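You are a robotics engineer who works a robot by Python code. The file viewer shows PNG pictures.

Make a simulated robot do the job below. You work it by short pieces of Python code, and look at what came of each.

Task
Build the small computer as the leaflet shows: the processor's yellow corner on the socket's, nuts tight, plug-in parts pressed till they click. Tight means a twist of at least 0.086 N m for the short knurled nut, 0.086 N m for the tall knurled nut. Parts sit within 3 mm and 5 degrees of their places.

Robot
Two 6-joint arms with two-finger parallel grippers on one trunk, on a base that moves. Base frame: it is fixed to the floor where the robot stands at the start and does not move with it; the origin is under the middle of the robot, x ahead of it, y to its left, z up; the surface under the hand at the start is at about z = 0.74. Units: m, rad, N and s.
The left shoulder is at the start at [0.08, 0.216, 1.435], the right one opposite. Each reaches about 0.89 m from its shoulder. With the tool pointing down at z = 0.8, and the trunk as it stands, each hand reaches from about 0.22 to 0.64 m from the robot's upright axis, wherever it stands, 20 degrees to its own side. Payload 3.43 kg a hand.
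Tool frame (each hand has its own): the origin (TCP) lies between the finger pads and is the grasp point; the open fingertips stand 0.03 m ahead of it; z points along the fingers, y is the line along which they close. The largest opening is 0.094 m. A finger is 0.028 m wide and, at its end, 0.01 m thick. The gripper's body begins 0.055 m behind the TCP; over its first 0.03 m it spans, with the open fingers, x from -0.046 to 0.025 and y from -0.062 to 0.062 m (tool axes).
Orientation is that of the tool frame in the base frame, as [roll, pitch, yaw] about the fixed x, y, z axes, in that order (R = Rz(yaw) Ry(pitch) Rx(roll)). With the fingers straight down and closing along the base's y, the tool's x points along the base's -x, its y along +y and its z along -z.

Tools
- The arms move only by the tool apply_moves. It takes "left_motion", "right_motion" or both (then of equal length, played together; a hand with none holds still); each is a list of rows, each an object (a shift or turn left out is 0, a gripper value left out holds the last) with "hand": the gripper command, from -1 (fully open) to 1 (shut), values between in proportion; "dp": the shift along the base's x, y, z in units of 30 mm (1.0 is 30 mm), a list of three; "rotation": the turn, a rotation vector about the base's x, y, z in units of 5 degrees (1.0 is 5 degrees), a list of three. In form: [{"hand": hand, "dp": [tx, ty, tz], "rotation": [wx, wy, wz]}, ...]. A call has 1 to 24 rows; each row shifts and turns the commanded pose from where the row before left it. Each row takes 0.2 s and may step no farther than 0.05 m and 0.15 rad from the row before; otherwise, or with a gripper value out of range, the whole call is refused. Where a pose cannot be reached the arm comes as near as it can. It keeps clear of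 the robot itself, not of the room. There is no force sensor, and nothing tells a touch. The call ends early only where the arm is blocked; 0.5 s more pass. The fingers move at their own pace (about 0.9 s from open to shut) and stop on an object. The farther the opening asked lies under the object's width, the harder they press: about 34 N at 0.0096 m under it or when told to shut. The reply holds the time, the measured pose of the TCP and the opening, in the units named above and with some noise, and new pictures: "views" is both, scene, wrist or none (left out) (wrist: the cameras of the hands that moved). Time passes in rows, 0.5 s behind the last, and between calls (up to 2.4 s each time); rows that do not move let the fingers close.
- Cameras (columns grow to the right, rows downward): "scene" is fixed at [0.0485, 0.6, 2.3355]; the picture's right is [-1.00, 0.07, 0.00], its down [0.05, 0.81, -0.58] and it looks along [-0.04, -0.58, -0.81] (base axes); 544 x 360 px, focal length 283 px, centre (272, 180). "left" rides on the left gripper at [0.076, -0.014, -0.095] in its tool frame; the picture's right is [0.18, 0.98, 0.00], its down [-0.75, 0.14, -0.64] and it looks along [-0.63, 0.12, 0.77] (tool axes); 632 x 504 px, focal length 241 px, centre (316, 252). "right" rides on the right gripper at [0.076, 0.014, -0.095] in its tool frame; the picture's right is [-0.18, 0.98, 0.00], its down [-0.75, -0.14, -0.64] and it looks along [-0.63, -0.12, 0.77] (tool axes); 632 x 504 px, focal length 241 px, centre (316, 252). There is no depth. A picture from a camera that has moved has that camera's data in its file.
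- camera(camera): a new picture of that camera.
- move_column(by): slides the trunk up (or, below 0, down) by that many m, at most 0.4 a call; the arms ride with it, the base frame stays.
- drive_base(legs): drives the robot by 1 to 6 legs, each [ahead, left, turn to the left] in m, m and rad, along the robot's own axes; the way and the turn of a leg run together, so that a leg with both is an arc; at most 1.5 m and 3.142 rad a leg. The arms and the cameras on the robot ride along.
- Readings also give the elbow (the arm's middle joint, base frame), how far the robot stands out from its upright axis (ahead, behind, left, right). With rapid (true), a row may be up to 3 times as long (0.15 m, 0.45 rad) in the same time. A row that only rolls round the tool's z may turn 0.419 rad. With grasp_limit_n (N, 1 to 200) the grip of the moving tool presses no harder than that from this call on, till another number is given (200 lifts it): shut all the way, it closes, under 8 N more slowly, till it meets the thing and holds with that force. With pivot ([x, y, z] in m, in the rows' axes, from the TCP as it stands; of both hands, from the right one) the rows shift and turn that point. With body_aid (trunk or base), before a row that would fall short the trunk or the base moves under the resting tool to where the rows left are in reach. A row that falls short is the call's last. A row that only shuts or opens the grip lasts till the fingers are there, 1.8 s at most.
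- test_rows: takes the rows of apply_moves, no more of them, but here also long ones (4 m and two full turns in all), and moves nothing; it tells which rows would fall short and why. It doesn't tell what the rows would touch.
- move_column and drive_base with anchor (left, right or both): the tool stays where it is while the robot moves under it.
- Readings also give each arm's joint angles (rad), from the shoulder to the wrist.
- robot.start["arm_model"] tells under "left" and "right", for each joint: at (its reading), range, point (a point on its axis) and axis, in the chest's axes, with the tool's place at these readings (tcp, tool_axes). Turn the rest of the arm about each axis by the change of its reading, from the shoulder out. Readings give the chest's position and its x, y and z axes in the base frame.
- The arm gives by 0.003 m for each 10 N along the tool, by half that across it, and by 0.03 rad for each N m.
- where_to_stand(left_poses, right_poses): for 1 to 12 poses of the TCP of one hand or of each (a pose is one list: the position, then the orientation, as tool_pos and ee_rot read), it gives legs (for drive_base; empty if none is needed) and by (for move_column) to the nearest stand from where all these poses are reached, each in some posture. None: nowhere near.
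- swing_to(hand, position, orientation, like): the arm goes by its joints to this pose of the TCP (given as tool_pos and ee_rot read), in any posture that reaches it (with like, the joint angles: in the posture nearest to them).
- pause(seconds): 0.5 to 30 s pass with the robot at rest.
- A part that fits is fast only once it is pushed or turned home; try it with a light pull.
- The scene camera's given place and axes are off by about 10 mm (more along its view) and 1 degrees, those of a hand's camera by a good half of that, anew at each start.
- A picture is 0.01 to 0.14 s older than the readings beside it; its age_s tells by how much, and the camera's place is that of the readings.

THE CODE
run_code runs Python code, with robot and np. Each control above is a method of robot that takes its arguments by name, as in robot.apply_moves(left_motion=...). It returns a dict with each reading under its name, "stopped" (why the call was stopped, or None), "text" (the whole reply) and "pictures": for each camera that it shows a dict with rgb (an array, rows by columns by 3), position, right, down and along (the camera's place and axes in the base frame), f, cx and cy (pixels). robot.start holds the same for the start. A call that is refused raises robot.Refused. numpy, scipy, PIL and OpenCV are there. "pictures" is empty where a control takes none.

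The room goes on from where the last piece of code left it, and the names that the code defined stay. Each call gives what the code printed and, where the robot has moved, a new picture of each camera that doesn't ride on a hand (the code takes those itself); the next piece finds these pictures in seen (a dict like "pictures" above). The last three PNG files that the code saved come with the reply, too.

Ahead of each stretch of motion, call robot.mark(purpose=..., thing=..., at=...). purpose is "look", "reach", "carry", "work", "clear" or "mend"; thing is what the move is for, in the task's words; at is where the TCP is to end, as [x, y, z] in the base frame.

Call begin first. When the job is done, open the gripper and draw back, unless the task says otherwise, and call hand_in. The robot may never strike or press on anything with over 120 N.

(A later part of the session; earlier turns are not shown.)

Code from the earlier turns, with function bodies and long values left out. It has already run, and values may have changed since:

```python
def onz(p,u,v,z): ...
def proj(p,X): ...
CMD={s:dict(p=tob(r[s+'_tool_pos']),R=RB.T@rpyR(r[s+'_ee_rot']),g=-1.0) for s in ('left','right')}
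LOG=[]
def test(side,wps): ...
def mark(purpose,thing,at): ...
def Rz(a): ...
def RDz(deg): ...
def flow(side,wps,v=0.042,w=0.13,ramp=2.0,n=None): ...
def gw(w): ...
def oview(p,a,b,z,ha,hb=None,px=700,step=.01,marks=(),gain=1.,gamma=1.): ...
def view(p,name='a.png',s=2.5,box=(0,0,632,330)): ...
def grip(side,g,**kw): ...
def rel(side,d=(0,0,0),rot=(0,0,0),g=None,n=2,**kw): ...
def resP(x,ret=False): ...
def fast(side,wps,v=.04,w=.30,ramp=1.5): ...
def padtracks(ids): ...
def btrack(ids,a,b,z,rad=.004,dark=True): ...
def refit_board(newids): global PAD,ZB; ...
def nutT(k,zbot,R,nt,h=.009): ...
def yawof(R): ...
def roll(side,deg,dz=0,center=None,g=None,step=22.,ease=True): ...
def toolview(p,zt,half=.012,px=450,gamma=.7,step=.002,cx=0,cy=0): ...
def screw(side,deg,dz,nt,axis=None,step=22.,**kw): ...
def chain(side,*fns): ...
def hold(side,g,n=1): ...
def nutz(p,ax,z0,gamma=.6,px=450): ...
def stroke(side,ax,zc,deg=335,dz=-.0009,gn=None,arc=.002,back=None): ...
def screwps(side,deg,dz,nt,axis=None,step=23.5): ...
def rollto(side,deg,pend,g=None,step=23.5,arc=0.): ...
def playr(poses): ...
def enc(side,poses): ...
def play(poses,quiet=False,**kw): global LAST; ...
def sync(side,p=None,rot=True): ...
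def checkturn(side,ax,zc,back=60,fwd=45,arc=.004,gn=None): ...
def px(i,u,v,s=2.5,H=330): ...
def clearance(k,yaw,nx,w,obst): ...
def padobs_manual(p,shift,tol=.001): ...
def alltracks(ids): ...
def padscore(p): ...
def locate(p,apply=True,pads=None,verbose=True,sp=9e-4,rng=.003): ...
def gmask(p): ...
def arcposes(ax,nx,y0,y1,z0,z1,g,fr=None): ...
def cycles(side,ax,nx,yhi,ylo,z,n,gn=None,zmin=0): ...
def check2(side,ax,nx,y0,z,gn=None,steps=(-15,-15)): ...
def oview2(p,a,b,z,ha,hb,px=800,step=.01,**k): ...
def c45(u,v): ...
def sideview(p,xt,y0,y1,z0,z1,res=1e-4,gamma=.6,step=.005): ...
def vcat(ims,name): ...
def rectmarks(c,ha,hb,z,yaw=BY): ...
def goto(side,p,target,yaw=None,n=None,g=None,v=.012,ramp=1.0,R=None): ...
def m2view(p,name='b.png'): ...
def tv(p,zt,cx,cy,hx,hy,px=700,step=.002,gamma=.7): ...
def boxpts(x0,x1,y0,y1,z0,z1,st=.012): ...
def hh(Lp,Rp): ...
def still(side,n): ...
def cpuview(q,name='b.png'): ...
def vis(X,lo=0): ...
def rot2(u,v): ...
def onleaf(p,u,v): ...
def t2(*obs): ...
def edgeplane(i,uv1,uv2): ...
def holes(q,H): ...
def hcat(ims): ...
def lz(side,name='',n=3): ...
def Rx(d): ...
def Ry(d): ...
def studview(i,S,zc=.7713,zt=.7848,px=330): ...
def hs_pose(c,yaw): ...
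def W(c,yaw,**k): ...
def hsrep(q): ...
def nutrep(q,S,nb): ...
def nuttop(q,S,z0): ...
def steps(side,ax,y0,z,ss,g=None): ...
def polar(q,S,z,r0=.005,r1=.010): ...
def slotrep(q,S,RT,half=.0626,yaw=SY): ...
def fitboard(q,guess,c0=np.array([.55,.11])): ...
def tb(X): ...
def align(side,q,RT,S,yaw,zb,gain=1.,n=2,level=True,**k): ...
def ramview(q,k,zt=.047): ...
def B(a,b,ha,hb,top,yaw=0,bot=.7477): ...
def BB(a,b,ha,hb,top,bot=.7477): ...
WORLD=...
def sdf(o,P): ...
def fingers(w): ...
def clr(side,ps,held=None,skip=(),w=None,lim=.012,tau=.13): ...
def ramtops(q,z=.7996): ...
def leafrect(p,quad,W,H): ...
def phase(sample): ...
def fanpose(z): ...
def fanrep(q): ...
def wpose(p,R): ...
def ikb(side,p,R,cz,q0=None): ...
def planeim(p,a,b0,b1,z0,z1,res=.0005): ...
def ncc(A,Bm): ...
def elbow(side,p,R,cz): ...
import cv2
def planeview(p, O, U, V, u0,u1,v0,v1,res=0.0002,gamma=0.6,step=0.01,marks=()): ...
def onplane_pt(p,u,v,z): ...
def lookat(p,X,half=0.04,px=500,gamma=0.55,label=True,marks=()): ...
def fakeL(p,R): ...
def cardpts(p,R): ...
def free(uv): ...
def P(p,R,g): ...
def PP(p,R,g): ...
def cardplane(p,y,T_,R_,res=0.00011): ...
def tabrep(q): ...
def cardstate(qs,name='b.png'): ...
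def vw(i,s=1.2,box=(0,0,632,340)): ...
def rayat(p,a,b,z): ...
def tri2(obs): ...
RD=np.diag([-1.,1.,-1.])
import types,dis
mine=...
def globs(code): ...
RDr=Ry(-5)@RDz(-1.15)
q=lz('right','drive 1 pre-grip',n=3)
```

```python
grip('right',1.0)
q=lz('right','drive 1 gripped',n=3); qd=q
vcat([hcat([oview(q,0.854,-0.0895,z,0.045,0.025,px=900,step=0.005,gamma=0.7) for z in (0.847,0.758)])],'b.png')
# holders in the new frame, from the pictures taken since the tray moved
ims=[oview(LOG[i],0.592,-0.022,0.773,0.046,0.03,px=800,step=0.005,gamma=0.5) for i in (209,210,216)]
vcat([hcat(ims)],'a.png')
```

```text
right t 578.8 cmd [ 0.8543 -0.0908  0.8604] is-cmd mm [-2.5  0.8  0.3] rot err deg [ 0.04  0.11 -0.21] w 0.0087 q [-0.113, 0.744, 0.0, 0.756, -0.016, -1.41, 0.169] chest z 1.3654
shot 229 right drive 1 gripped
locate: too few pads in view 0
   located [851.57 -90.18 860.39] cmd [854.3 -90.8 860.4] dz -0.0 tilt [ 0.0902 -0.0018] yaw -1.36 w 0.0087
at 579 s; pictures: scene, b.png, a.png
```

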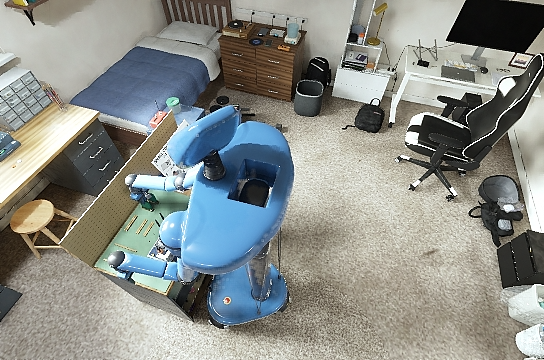

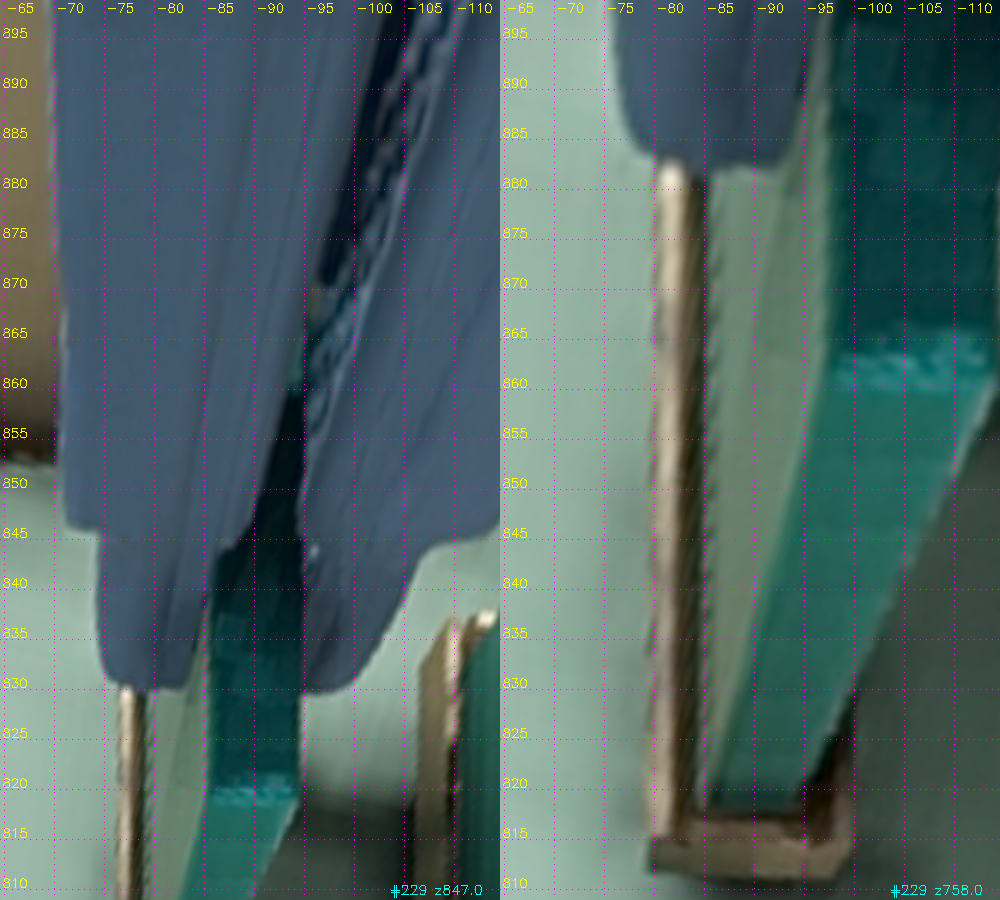

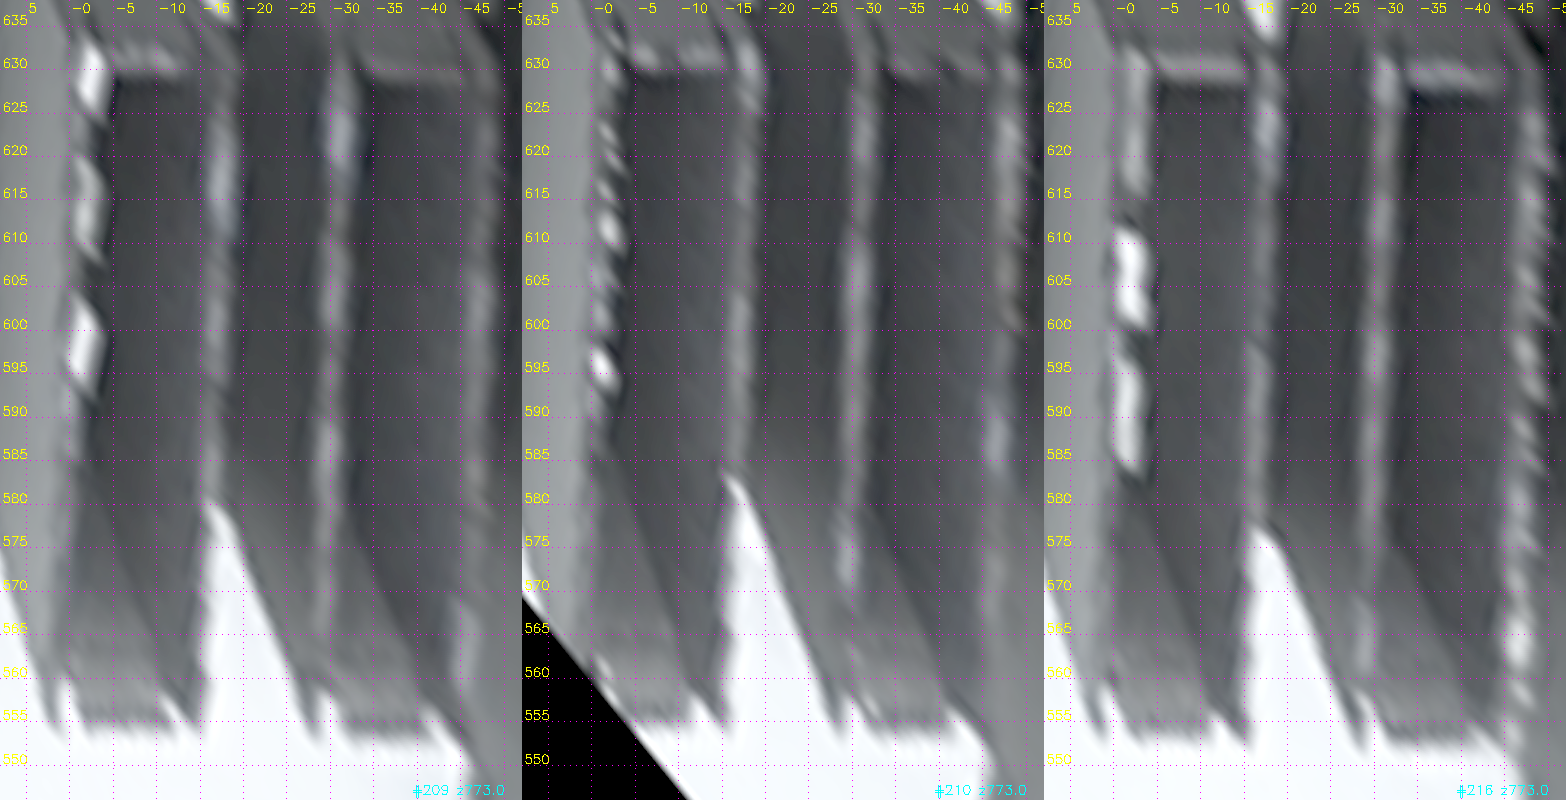

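```python
print(CMD['right']['p'],CMD['right']['g'],len(LOG))
def part_in_hand(q,c,half,yaw,z0,z1,st=0.006):
    """points of an upright box (bench frame) in the tool frame, and its two bottom end points"""
    Rb=Rz(np.radians(yaw)); c=np.r_[c,0]
    pts=boxpts(-half[0],half[0],-half[1],half[1],z0,z1,st=st)@Rb.T+c
    ends=np.array([[-half[0],0,z0],[half[0],0,z0],[-half[0],0,z1],[half[0],0,z1]])@Rb.T+c
    return (pts-q['T'])@q['Rt'],(ends-q['T'])@q['Rt']
heldD,endsD=part_in_hand(qd,[0.8533,-0.0902],(0.035,0.0046),-1.36,0.7477,0.847)
print(np.round(endsD*1000,1))
WORLD.pop('drive1',None)
WORLD['drive2']=B(0.8528,-0.1497,0.0355,0.005,0.847,-1.0)
WORLD['dh']=B(0.5922,-0.0228,0.0395,0.0245,0.773,-2.2)
WORLD['wood1']=B(0.855,-0.090,0.041,0.010,0.759,-1.1)
H1=np.array([0.5927,-0.0078]); H2=np.array([0.5916,-0.0378])
def tcp_for(ends,R,c,zb):
    m=ends[:2].mean(0); return np.r_[c,zb]-R@m
RDh=Ry(-5.1)@RDz(-2.0)
t1=tcp_for(endsD,RDh,H1,0.786); print(t1)
p0=CMD['right']['p'].copy()
wR=[dict(p=p0+[0,0,0.028],R=CMD['right']['R']),dict(p=np.array([0.82,-0.091,0.903]),R=CMD['right']['R']),dict(p=np.array([0.66,-0.088,0.903]),R=RDh),dict(p=t1+[0.0015,-0.001,0.001],R=RDh)]
print(test('right',wR))
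pR=flow('right',wR,v=0.035)
clr('right',pR,held=heldD,lim=0.025)
```

```text
[ 0.8543 -0.0908  0.8604] 1.0 230
[[ 43.3  -0.  109.2]
 [-26.4  -0.  115.5]
 [ 34.3   0.   10.3]
 [-35.4   0.   16.7]]
[ 0.5911 -0.0081  0.8987]
every row is in reach
None
clearance: {('peg', 'body'): (np.float64(17.8), 1), ('wood1', 'held'): (np.float64(-5.6), 1), ('frame', 'held'): (np.float64(24.1), 10), ('dh', 'held'): (np.float64(13.9), 12), ('board', 'held'): (np.float64(23.8), 12)} rows 12
at 579 s; pictures: scene
```

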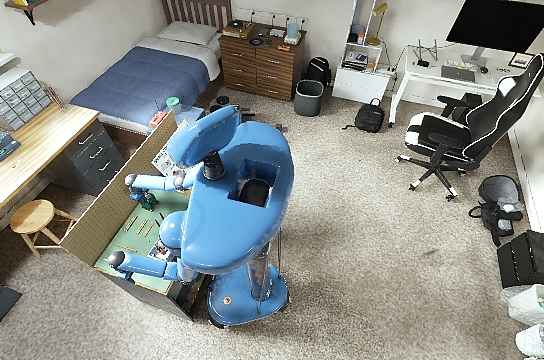

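```python
def liftflow(side,ups,wps,**kw):
    """a few rows straight up, then one stretch through the waypoints"""
    keep={k:(v.copy() if hasattr(v,'copy') else v) for k,v in CMD[side].items()}
    rows=[(keep['p']+np.array([0,0,u/1000.]),keep['R'],keep['g']) for u in ups]
    CMD[side]['p']=rows[-1][0].copy()
    try: rest=flow(side,wps,**kw)
    finally: CMD[side].update(keep)
    return rows+rest
wR=[dict(p=p0+[-0.002,0,0.036],R=CMD['right']['R']),dict(p=np.array([0.81,-0.091,0.904]),R=CMD['right']['R']),dict(p=np.array([0.66,-0.088,0.903]),R=RDh),dict(p=t1+[0.0015,-0.001,0.001],R=RDh)]
pR=liftflow('right',[4,12,23],wR,v=0.035)
clr('right',pR[2:],held=heldD,lim=0.025,skip=('wood1',))
mark('carry','drive',[0.5911,-0.0081,0.866])
play({'right':pR})
q=lz('right','drive 1 over holder',n=4)
def endsrep(q,ends,Hc,yaw=-2.2):
    X=ends@q['Rt'].T+q['T']; u=np.array([np.cos(np.radians(yaw)),np.sin(np.radians(yaw))]); nrm=np.array([-u[1],u[0]])
    print('bottom: across %.2f / %.2f along %.2f z %.2f / %.2f | top: across %.2f along %.2f z %.2f'%((X[0,:2]-Hc)@nrm*1000,(X[1,:2]-Hc)@nrm*1000,(X[:2,:2].mean(0)-Hc)@u*1000,X[0,2]*1000,X[1,2]*1000,(X[2:,:2].mean(0)-Hc)@nrm*1000,(X[2:,:2].mean(0)-Hc)@u*1000,X[2:,2].mean()*1000))
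    return X
X=endsrep(q,endsD,H1)
view(q,'a.png',s=2.2,box=(0,0,632,330))
vcat([hcat([oview(q,0.592,-0.022,0.773,0.046,0.03,px=900,step=0.005,gamma=0.6),oview(q,0.58,-0.008,X[0,2],0.03,0.02,px=900,step=0.005,gamma=0.6,marks=[X[0]+[0,0.0046,0],X[0]-[0,0.0046,0]])])],'b.png')
```

```text
clearance: {('peg', 'body'): (np.float64(17.8), 1), ('frame', 'held'): (np.float64(24.2), 9), ('dh', 'held'): (np.float64(13.9), 12), ('board', 'held'): (np.float64(23.8), 12)} rows 12
right t 582.0 cmd [ 0.5927 -0.0091  0.8997] is-cmd mm [-0.3  1.5 -0.8] rot err deg [0.16 0.22 0.14] w 0.0087 q [-0.443, 0.058, 0.0, 1.939, -0.038, -1.918, 0.492] chest z 1.3654
shot 230 right drive 1 over holder
locate: too few pads 2
   located [592.17  -7.85 898.47] cmd [592.7  -9.1 899.7] dz -1.2 tilt [0.0848 0.0035] yaw -1.87 w 0.0087
bottom: across 0.40 / 0.84 along 0.57 z 785.97 / 785.58 | top: across 0.04 along 1.13 z 885.07
at 582 s; pictures: scene, a.png, b.png
```

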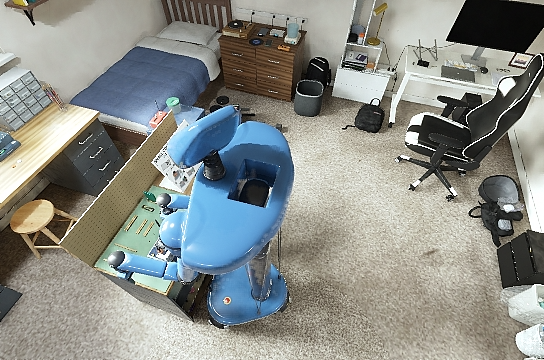

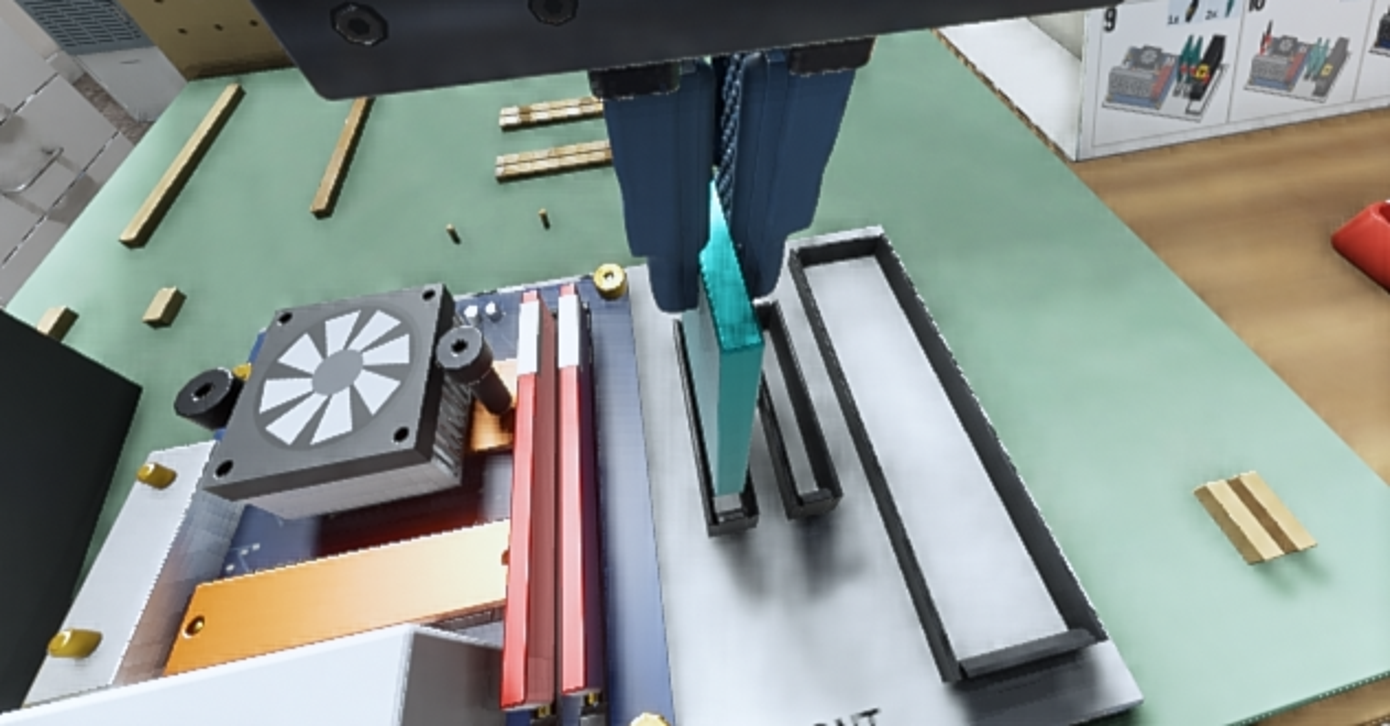

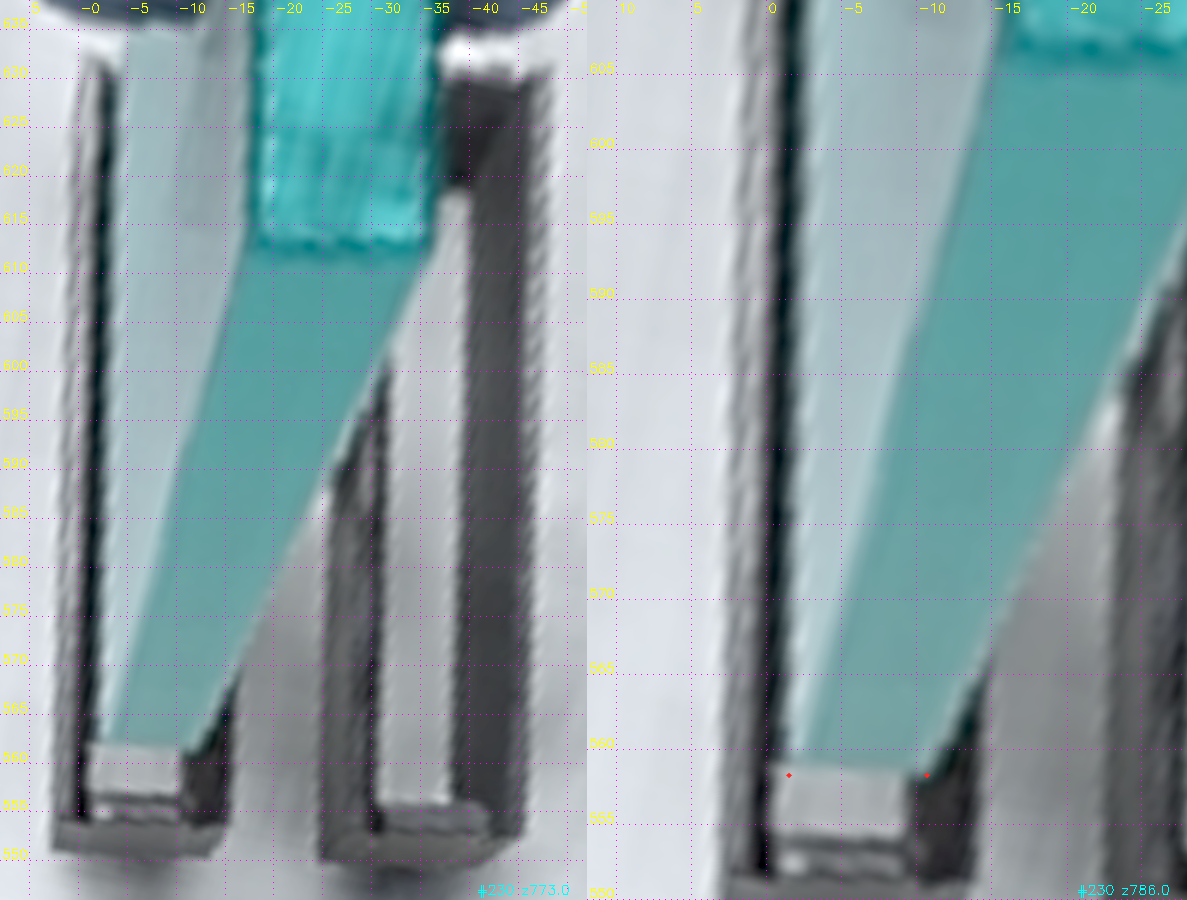

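```python
H1=np.array([0.5929,-0.00785]); H2=np.array([0.5918,-0.0378])
endsD[:2,0]-=0.0005; endsD[:2,1]-=0.0003
rel('right',(-0.8,-0.3,-18),rot=(-0.1,-0.1,-0.2),n=4)
q=lz('right','drive 1 in 1',n=3); X=endsrep(q,endsD,H1)
vcat([hcat([oview(q,0.592,-0.022,0.773,0.046,0.03,px=900,step=0.005,gamma=0.6)])],'b.png')
```

```text
right t 583.0 cmd [ 0.5918 -0.0094  0.8817] is-cmd mm [-1.3  0.8  0.7] rot err deg [ 0.26 -0.1  -0.24] w 0.0087 q [-0.445, 0.035, 0.0, 1.911, -0.042, -1.862, 0.504] chest z 1.3655
shot 231 right drive 1 in 1
locate: too few pads 3 [-0.0006 -0.0013  0.    ]
   located [589.93  -8.47 881.99] cmd [591.8  -9.4 881.7] dz 0.3 tilt [0.0926 0.0023] yaw -2.46 w 0.0087
bottom: across -0.21 / -0.50 along -0.46 z 769.28 / 769.43 | top: across -0.63 along -1.18 z 868.61
at 583 s; pictures: scene, b.png
```

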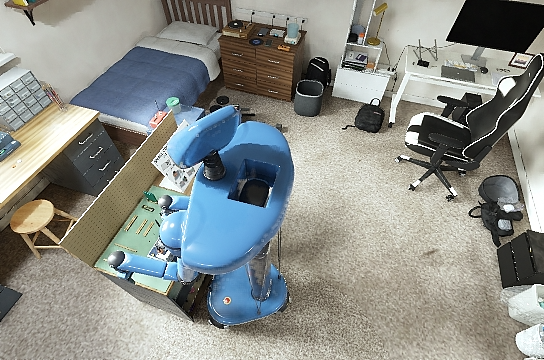

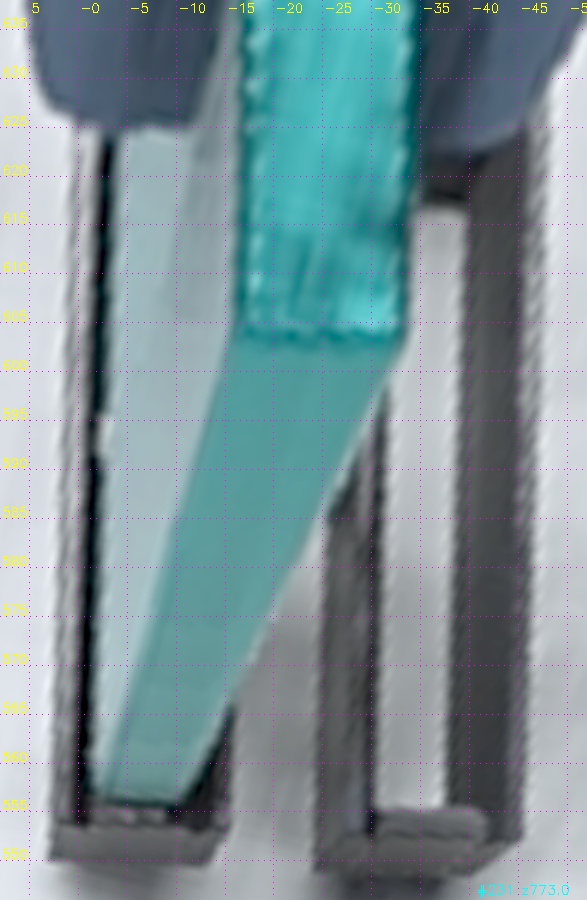

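```python
mark('work','drive',[0.5911,-0.0081,0.866])
rel('right',(0.6,0.3,-8),n=3)
q=lz('right','drive 1 in 2',n=3); X=endsrep(q,endsD,H1)
vcat([hcat([oview(q,0.592,-0.022,0.773,0.046,0.03,px=900,step=0.005,gamma=0.6),tv(LOG[230],0.0103,0.02,0.0,0.03,0.015,px=900,step=0.002),tv(q,0.0103,0.02,0.0,0.03,0.015,px=900,step=0.002)])],'b.png')
```

```text
right t 584.0 cmd [ 0.5924 -0.0092  0.8736] is-cmd mm [-0.8  1.  -0.7] rot err deg [ 0.26 -0.04 -0.09] w 0.0087 q [-0.445, 0.031, 0.0, 1.885, -0.042, -1.833, 0.504] chest z 1.3654
shot 232 right drive 1 in 2
locate: too few pads 3
   located [591.22  -8.17 872.79] cmd [592.4  -9.2 873.6] dz -0.8 tilt [0.0917 0.0021] yaw -2.33 w 0.0087
bottom: across 0.01 / -0.12 along 0.71 z 760.11 / 760.19 | top: across -0.30 along 0.09 z 859.40
at 584 s; pictures: scene, b.png
```

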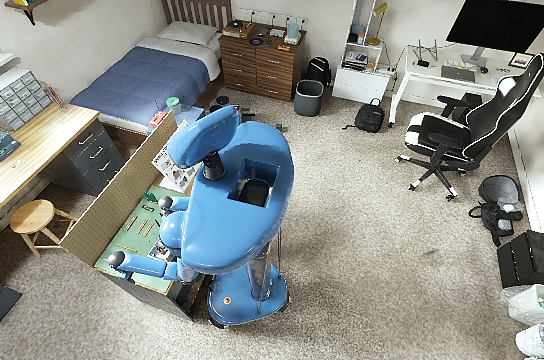

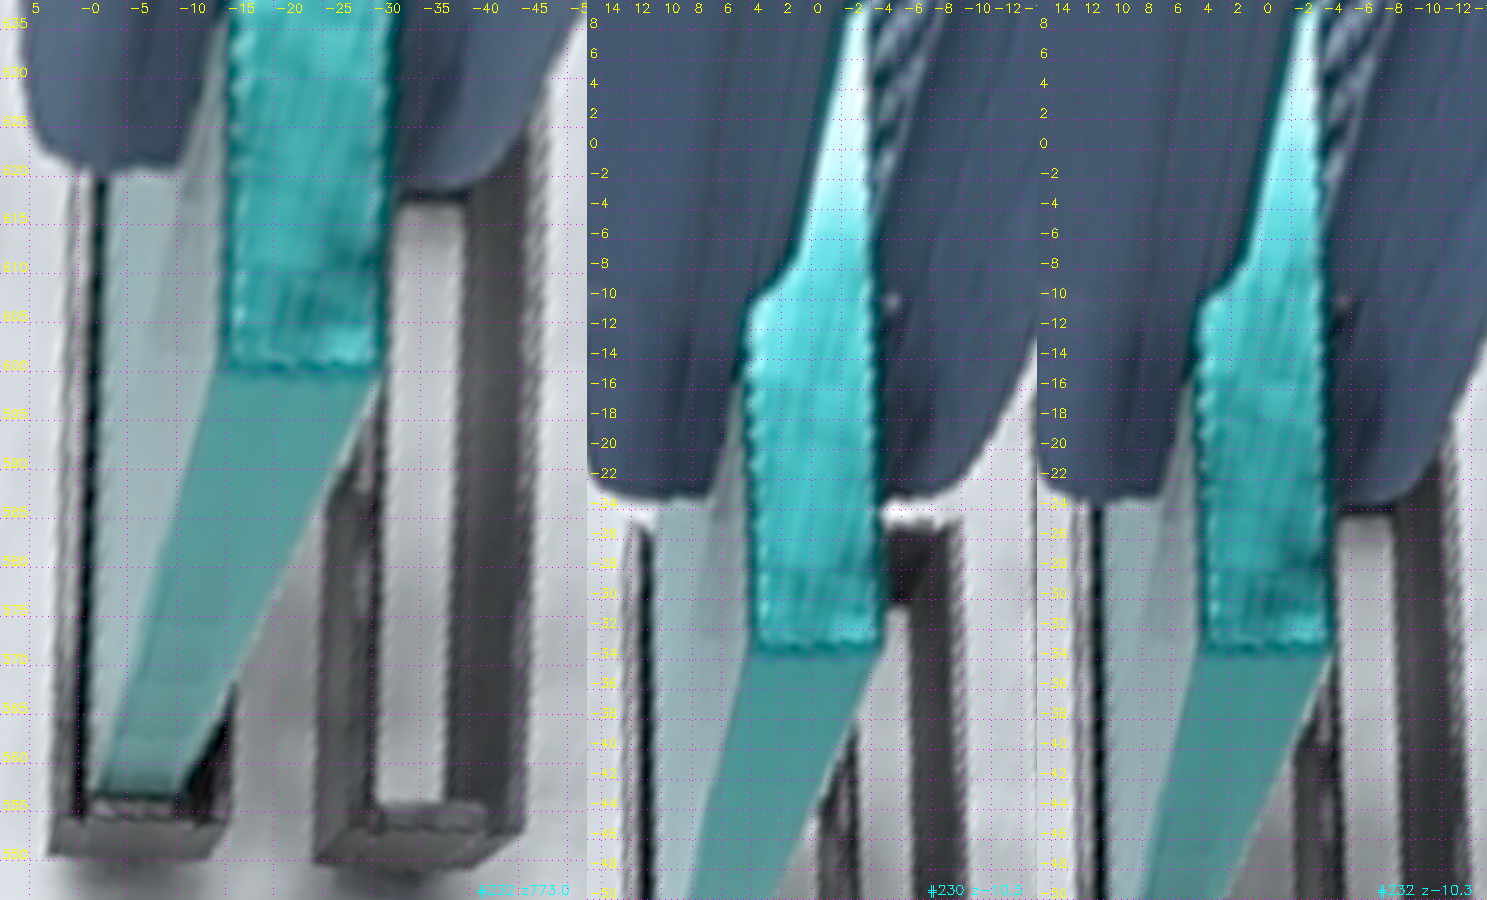

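```python
rel('right',(0,0,-6),n=3)
q=lz('right','drive 1 in 3',n=3); X=endsrep(q,endsD,H1)
```

```text
right t 585.0 cmd [ 0.5924 -0.0092  0.8676] is-cmd mm [-2.2  0.4 -0.6] rot err deg [ 0.18 -0.23 -0.15] w 0.0087 q [-0.447, 0.024, 0.0, 1.874, -0.044, -1.813, 0.506] chest z 1.3658
shot 233 right drive 1 in 3
locate: too few pads 3
   located [590.04  -8.61 866.83] cmd [592.4  -9.2 867.6] dz -0.8 tilt [0.0956 0.0012] yaw -2.36 w 0.0087
bottom: across -0.53 / -0.71 along -0.01 z 754.01 / 754.38 | top: across -0.79 along -1.02 z 853.45
at 585 s; pictures: scene
```

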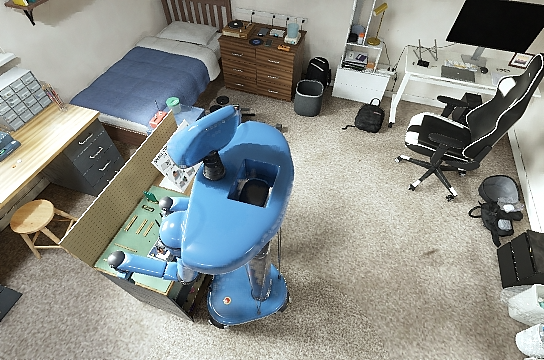

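```python
rel('right',(0.4,0.2,-5),n=3)
q=lz('right','drive 1 in 4',n=3); X=endsrep(q,endsD,H1)
vcat([hcat([oview(q,0.592,-0.022,0.773,0.046,0.03,px=900,step=0.005,gamma=0.6),tv(LOG[230],0.0103,0.02,0.0,0.03,0.015,px=900,step=0.002),tv(q,0.0103,0.02,0.0,0.03,0.015,px=900,step=0.002)])],'b.png')
```

```text
right t 585.9 cmd [ 0.5927 -0.0091  0.8625] is-cmd mm [-1.5  1.6  3. ] rot err deg [ 0.1  -0.24 -0.13] w 0.0087 q [-0.447, 0.03, 0.0, 1.864, -0.045, -1.81, 0.506] chest z 1.3649
shot 234 right drive 1 in 4
locate: too few pads 2 [-0.0006 -0.0001  0.    ]
   located [591.04  -7.34 865.44] cmd [592.7  -9.1 862.5] dz 2.9 tilt [ 0.0946 -0.0007] yaw -2.35 w 0.0087
bottom: across 0.55 / 0.38 along 0.83 z 752.65 / 752.95 | top: across 0.49 along -0.09 z 852.05
at 586 s; pictures: scene, b.png
```

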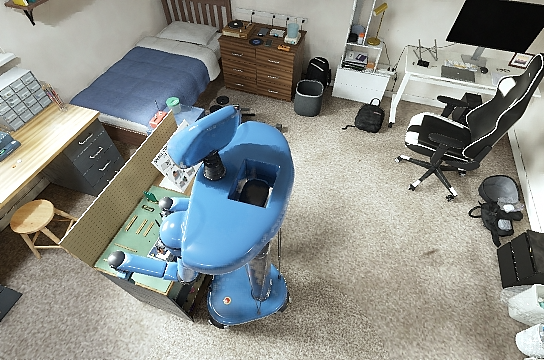

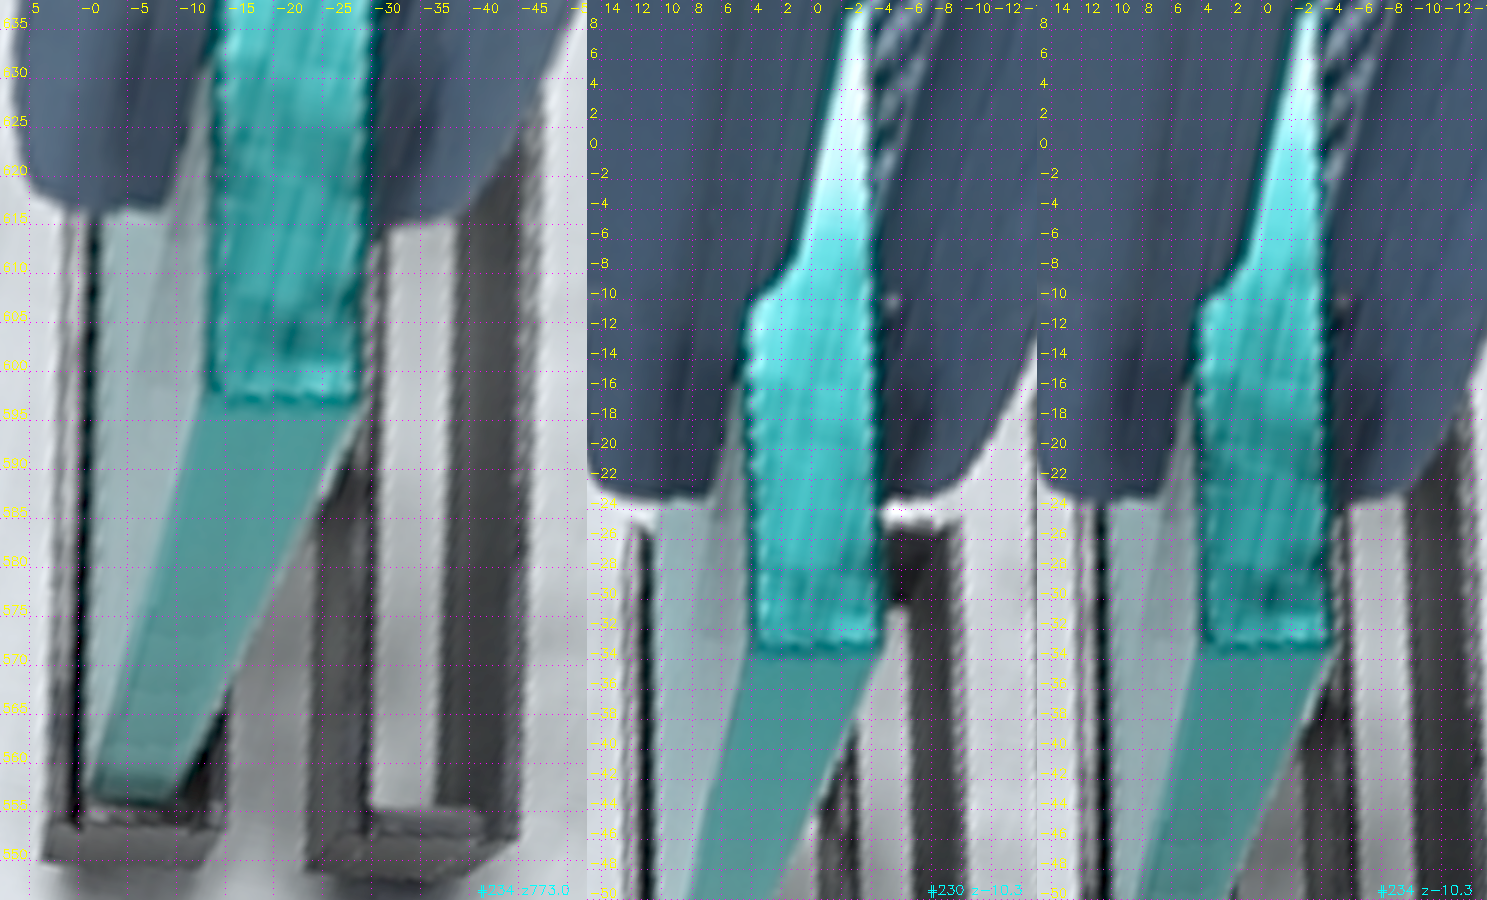

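```python
rel('right',(0.5,0,-4.5),n=3)
q=lz('right','drive 1 in 5',n=4); X=endsrep(q,endsD,H1)
vcat([hcat([oview(q,0.592,-0.022,0.773,0.046,0.03,px=900,step=0.005,gamma=0.6),tv(LOG[230],0.0103,0.02,0.0,0.03,0.015,px=900,step=0.002),tv(q,0.0103,0.02,0.0,0.03,0.015,px=900,step=0.002)])],'b.png')
```

```text
right t 586.7 cmd [ 0.5933 -0.0091  0.858 ] is-cmd mm [-2.   2.1  9. ] rot err deg [ 0.11 -0.27 -0.13] w 0.0087 q [-0.447, 0.033, 0.0, 1.859, -0.045, -1.808, 0.506] chest z 1.3675
shot 235 right drive 1 in 5
locate: too few pads 2
   located [591.22  -7.   866.57] cmd [593.3  -9.1 858. ] dz 8.6 tilt [ 0.095  -0.0006] yaw -2.35 w 0.0087
bottom: across 0.91 / 0.74 along 1.04 z 753.77 / 754.10 | top: across 0.84 along 0.08 z 853.19
at 587 s; pictures: scene, b.png
```

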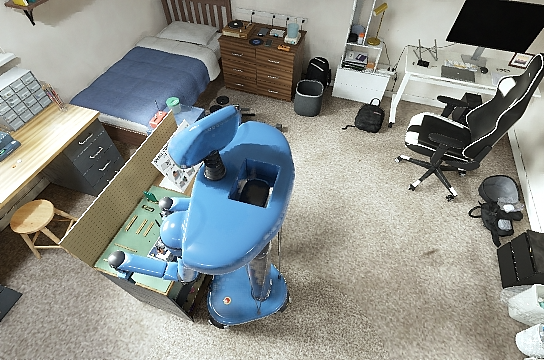

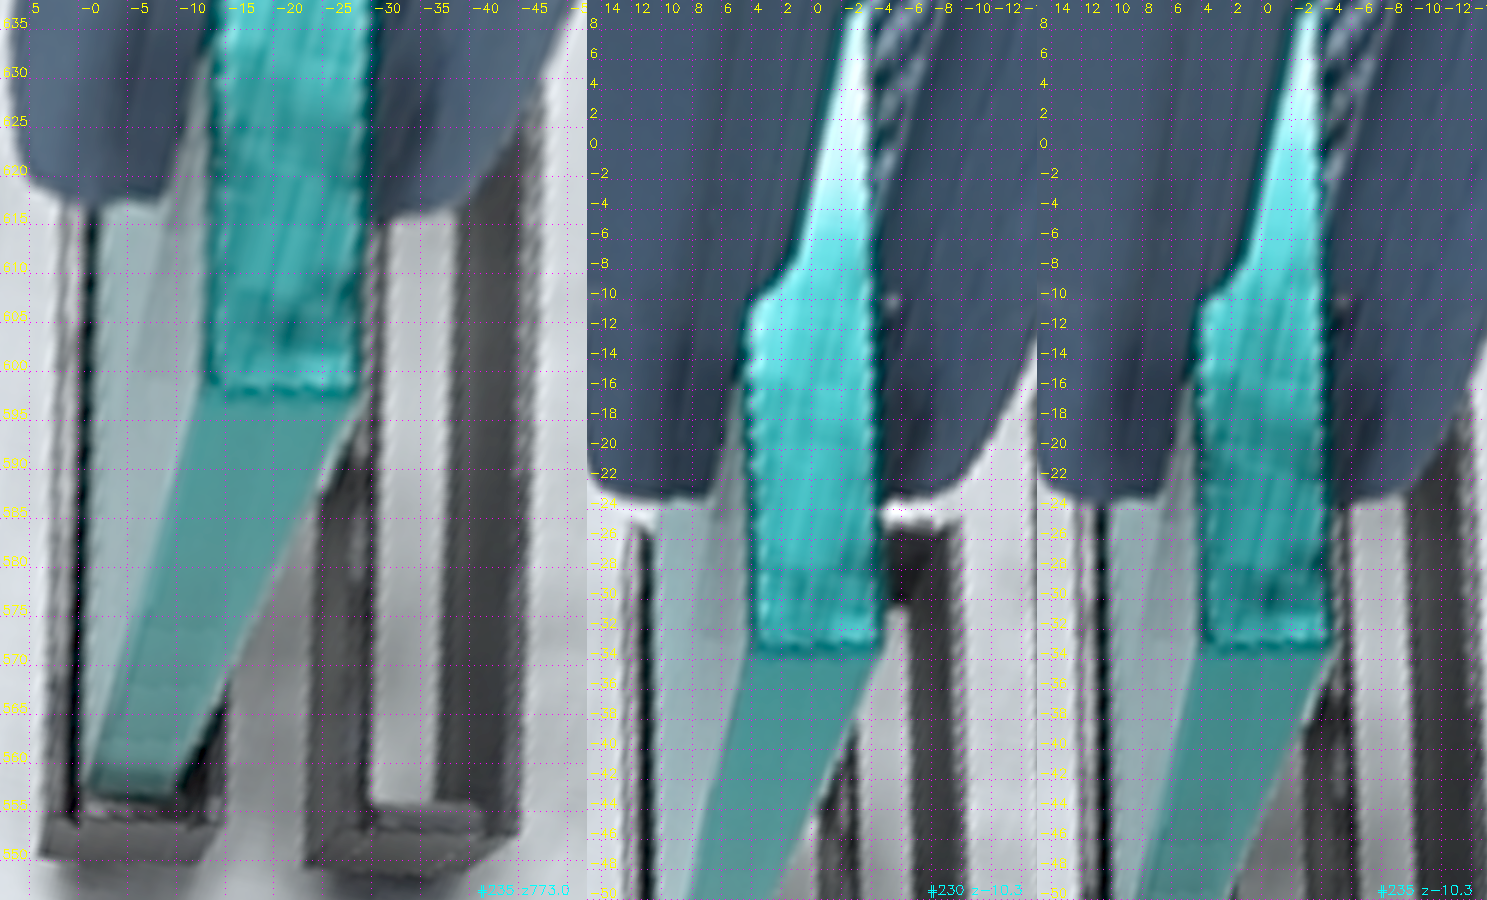

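```python
from scipy.optimize import least_squares
from scipy.spatial.transform import Rotation as Rot
def relmove(p,q,region,zf,excl=None,show=False):
    """motion of the tool from shot p to shot q against things inside region (a0,a1,b0,b1); zf(X)->height"""
    g=lambda s: cv2.GaussianBlur(cv2.cvtColor(np.clip(np.asarray(s['rgb']),0,255).astype(np.uint8),cv2.COLOR_RGB2GRAY),(0,0),0.7)
    A,Bm=g(p),g(q)
    m=np.zeros(A.shape,np.uint8)
    for (a0,a1,b0,b1,z) in region:
        uv=proj(p,np.array([[a0,b0,z],[a0,b1,z],[a1,b1,z],[a1,b0,z]])); cv2.fillPoly(m,[np.round(uv).astype(np.int32)],255)
    m[270:]=0
    if excl is not None: cv2.fillPoly(m,[np.array(excl,np.int32)],0)
    f=cv2.goodFeaturesToTrack(A,200,0.02,4,mask=m)
    f2,st,er=cv2.calcOpticalFlowPyrLK(A,Bm,f,None,winSize=(11,11),maxLevel=2,criteria=(3,50,0.001))
    f=f[st[:,0]==1,0]; f2=f2[st[:,0]==1,0]
    X=np.array([onz(p,u,v,zf) for u,v in f])
    def resid(x):
        R=Rot.from_rotvec(x[3:]*0.01).as_matrix(); d=dict(p)
        d['position']=p['T']+x[:3]*0.001+R@(p['position']-p['T'])
        for k in('right','down','along'): d[k]=R@p[k]
        return (proj(d,X)-f2).ravel()
    s=least_squares(resid,np.zeros(6),loss='soft_l1',f_scale=0.1)
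    print('moved mm',np.round(s.x[:3],2),'deg',np.round(np.degrees(s.x[3:]*0.01),2),'n',len(f),'med res %.2f'%np.median(np.abs(s.fun)))
    return s.x
REG=[(0.49,0.67,-0.125,-0.03,0.765),(0.55,0.68,0.02,0.19,0.78)]
EXC=[(225,150),(225,330),(380,330),(380,150)]
relmove(LOG[234],LOG[235],REG,0.772,EXC); relmove(LOG[233],LOG[235],REG,0.772,EXC); relmove(LOG[232],LOG[235],REG,0.772,EXC)
rel('right',(-0.9,0,10.2),n=3)
q=lz('right','drive 1 pull',n=4); X=endsrep(q,endsD,H1)
relmove(LOG[235],q,REG,0.772,EXC)
```

```text
moved mm [ 0.01  0.01 -0.01] deg [0. 0. 0.] n 186 med res 0.02
moved mm [ 1.05  0.76 -1.67] deg [-0.35  0.25 -0.04] n 191 med res 0.14
moved mm [ 2.66  0.9  -7.9 ] deg [-0.3   1.23  0.01] n 184 med res 0.36
right t 587.7 cmd [ 0.5924 -0.0092  0.8682] is-cmd mm [-0.9  1.9 -1. ] rot err deg [ 0.19 -0.24 -0.12] w 0.0087 q [-0.447, 0.026, 0.0, 1.873, -0.044, -1.813, 0.506] chest z 1.3656
shot 236 right drive 1 pull
locate: too few pads 2 [-0.0004  0.0001  0.    ]
   located [590.77  -7.5  867.08] cmd [592.4  -9.2 868.2] dz -1.1 tilt [0.0945 0.0005] yaw -2.32 w 0.0087
bottom: across 0.50 / 0.38 along 0.56 z 754.30 / 754.60 | top: across 0.35 along -0.35 z 853.70
moved mm [-0.76 -0.89  1.37] deg [ 0.27 -0.15  0.05] n 181 med res 0.11
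at 588 s; pictures: scene
```

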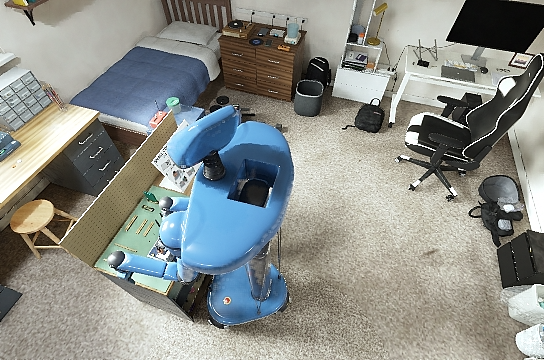

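```python
REGg=[(0.55,0.68,0.04,0.20,0.78)]
EXCg=[(200,0),(200,330),(335,330),(335,0)]
for i,j in ((221,222),(222,223),(223,224),(224,225),(225,226)):
    print(i,j,end=' '); relmove(LOG[i],LOG[j],REGg,0.785,EXCg)
# same for things off the tray, to see whether the tray itself moved
REGm=[(0.50,0.80,-0.30,-0.14,0.7477),(0.70,0.92,0.05,0.35,0.7477)]
for i,j in ((233,234),(234,235),(235,236),(233,236)):
    print(i,j,'tray',end=' '); relmove(LOG[i],LOG[j],REG,0.772,EXC)
    print(i,j,'mat ',end=' '); relmove(LOG[i],LOG[j],REGm,0.75,EXC)
for i in (232,233,234,235,236): print(i,np.round(LOG[i]['q'],4))
```

```text
221 222 moved mm [-0.   -0.47 -1.82] deg [ 0.36  0.05 -0.01] n 194 med res 0.15
222 223 moved mm [ 0.39 -0.04 -1.37] deg [0.07 0.23 0.01] n 187 med res 0.15
223 224 moved mm [ 0.86 -0.76 -3.02] deg [0.55 0.63 0.07] n 187 med res 0.26
224 225 moved mm [ 0.14  0.06 -0.13] deg [-0.06  0.03  0.01] n 200 med res 0.07
225 226 moved mm [-0.12  0.04 -0.  ] deg [-0.01 -0.08 -0.02] n 200 med res 0.06
233 234 tray moved mm [ 1.04  0.65 -1.7 ] deg [-0.33  0.24 -0.03] n 190 med res 0.13
233 234 mat  moved mm [ 0.56  0.19 -2.06] deg [-0.2   0.01  0.03] n 41 med res 0.10
234 235 tray moved mm [ 0.01  0.01 -0.01] deg [0. 0. 0.] n 186 med res 0.02
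234 235 mat  moved mm [-0.01  0.07  0.01] deg [-0.01 -0.   -0.  ] n 44 med res 0.03
235 236 tray moved mm [-0.76 -0.89  1.37] deg [ 0.27 -0.15  0.05] n 181 med res 0.11
235 236 mat  moved mm [-0.65 -0.47  1.59] deg [ 0.13 -0.07  0.01] n 43 med res 0.10
233 236 tray moved mm [ 0.23 -0.09 -0.28] deg [-0.1   0.06 -0.  ] n 191 med res 0.11
233 236 mat  moved mm [ 0.02 -0.15 -0.42] deg [-0.09 -0.02  0.03] n 44 med res 0.09
232 [-0.445  0.031  0.     1.885 -0.042 -1.833  0.504]
233 [-0.447  0.024  0.     1.874 -0.044 -1.813  0.506]
234 [-0.447  0.03   0.     1.864 -0.045 -1.81   0.506]
235 [-0.447  0.033  0.     1.859 -0.045 -1.808  0.506]
236 [-0.447  0.026  0.     1.873 -0.044 -1.813  0.506]
at 588 s; pictures: none, as the robot has not moved
```

```python
c0=CMD['right']['p'].copy(); R0=CMD['right']['R'].copy()
rows=[(c0+np.array([0,0.0002,dz/1000.]),R0,1.0) for dz in (3,8,11,11,7,2,-2,-5)]+[(c0+np.array([0.0004,0.0004,-0.008]),R0,1.0)]
play({'right':rows})
q1=lz('right','drive 1 repress',n=4); X=endsrep(q1,endsD,H1)
relmove(LOG[235],q1,REG,0.772,EXC)
rel('right',(-0.3,0,7.2),n=3)
q=lz('right','drive 1 pull 2',n=4); X=endsrep(q,endsD,H1)
relmove(q1,q,REG,0.772,EXC); relmove(q1,q,REGm,0.75,EXC)
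```

```text
right t 589.9 cmd [ 0.5928 -0.0087  0.8601] is-cmd mm [-1.3  0.4  5.4] rot err deg [ 0.08 -0.03 -0.1 ] w 0.0087 q [-0.445, 0.033, 0.0, 1.859, -0.044, -1.812, 0.504] chest z 1.3647
shot 237 right drive 1 repress
locate: too few pads 3
   located [591.02  -8.17 865.12] cmd [592.8  -8.7 860.1] dz 5.0 tilt [ 0.0904 -0.0001] yaw -2.34 w 0.0087
bottom: across -0.23 / -0.39 along 0.37 z 752.47 / 752.48 | top: across -0.33 along -0.13 z 851.73
moved mm [-0.02 -0.08  0.03] deg [0.06 0.12 0.03] n 181 med res 0.11
right t 590.7 cmd [ 0.5925 -0.0088  0.8673] is-cmd mm [-1.5  1.2 -1.9] rot err deg [ 0.09 -0.02 -0.04] w 0.0087 q [-0.447, 0.03, 0.0, 1.864, -0.044, -1.813, 0.504] chest z 1.3647
shot 238 right drive 1 pull 2
locate: too few pads 3
   located [590.67  -7.7  865.08] cmd [592.5  -8.8 867.3] dz -2.2 tilt [0.0901 0.0001] yaw -2.30 w 0.0087
bottom: across 0.22 / 0.11 along -0.02 z 752.44 / 752.43 | top: across 0.13 along -0.50 z 851.69
moved mm [ 0.05 -0.15  0.01] deg [0.03 0.04 0.01] n 192 med res 0.14
moved mm [ 0.01 -0.04  0.01] deg [-0.   -0.02  0.01] n 42 med res 0.10
at 591 s; pictures: scene
```

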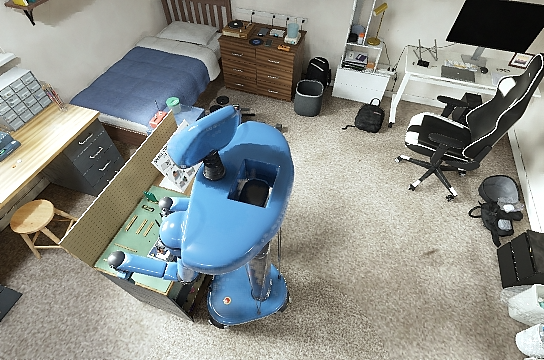

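```python
WORLD['drive1']=B(H1[0],H1[1],0.035,0.0046,0.8522,-2.2)
mark('clear','drive',[0.592,-0.009,0.902])
rel('right',(0,0,-1.3),n=1,quiet=True)
grip('right',gw(0.021))
RDr=Ry(-5)@RDz(-0.9)
wR=[dict(p=np.array([0.605,-0.012,0.906]),R=CMD['right']['R']),dict(p=np.array([0.72,-0.08,0.915]),R=RDr,g=gw(0.024)),dict(p=np.array([0.8525,-0.150,0.893]),R=RDr)]
pR=liftflow('right',[5,16,30],wR,v=0.04)
clr('right',pR,lim=0.025)
print(test('right',[dict(p=p_,R=R_) for p_,R_,g_ in pR]))
```

```text
right t 592.2 cmd [ 0.5925 -0.0088  0.8661] is-cmd mm [-2.4  0.5 -1.3] rot err deg [ 0.08  0.   -0.1 ] w 0.0205 q [-0.447, 0.028, 0.0, 1.864, -0.044, -1.812, 0.506] chest z 1.365
clearance: {('drive1', 'finger'): (np.float64(5.0), 1), ('drive2', 'finger'): (np.float64(15.7), 13), ('peg', 'body'): (np.float64(19.2), 13)} rows 13
every row is in reach
None
at 592 s; pictures: scene
```

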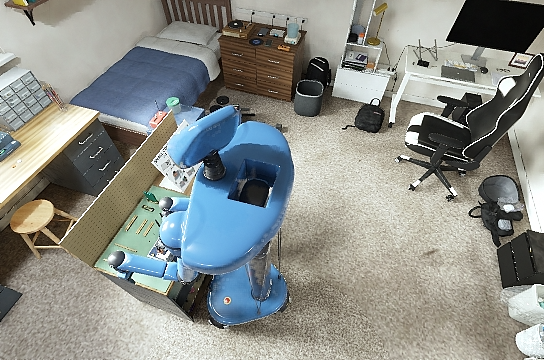

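```python
mark('reach','drive',[0.851,-0.1497,0.86])
play({'right':pR})
q=lz('right','over drive 2',n=4)
view(q,'a.png',s=2.2,box=(0,0,632,330))
vcat([hcat([oview(q,0.854,-0.1495,z,0.045,0.025,px=900,step=0.005,gamma=0.7) for z in (0.847,0.758)])],'b.png')
```

```text
right t 595.3 cmd [ 0.8526 -0.1499  0.8931] is-cmd mm [-1.6 -0.4 -1.9] rot err deg [ 0.19 -0.01 -0.33] w 0.0233 q [-0.009, 0.7, 0.0, 0.935, 0.0, -1.548, 0.061] chest z 1.3647
shot 239 right over drive 2
locate: too few pads in view 0
   located [ 850.81 -150.    891.28] cmd [ 852.6 -149.9  893.1] dz -1.8 tilt [0.0868 0.0035] yaw -1.26 w 0.0233
at 595 s; pictures: scene, a.png, b.png
```

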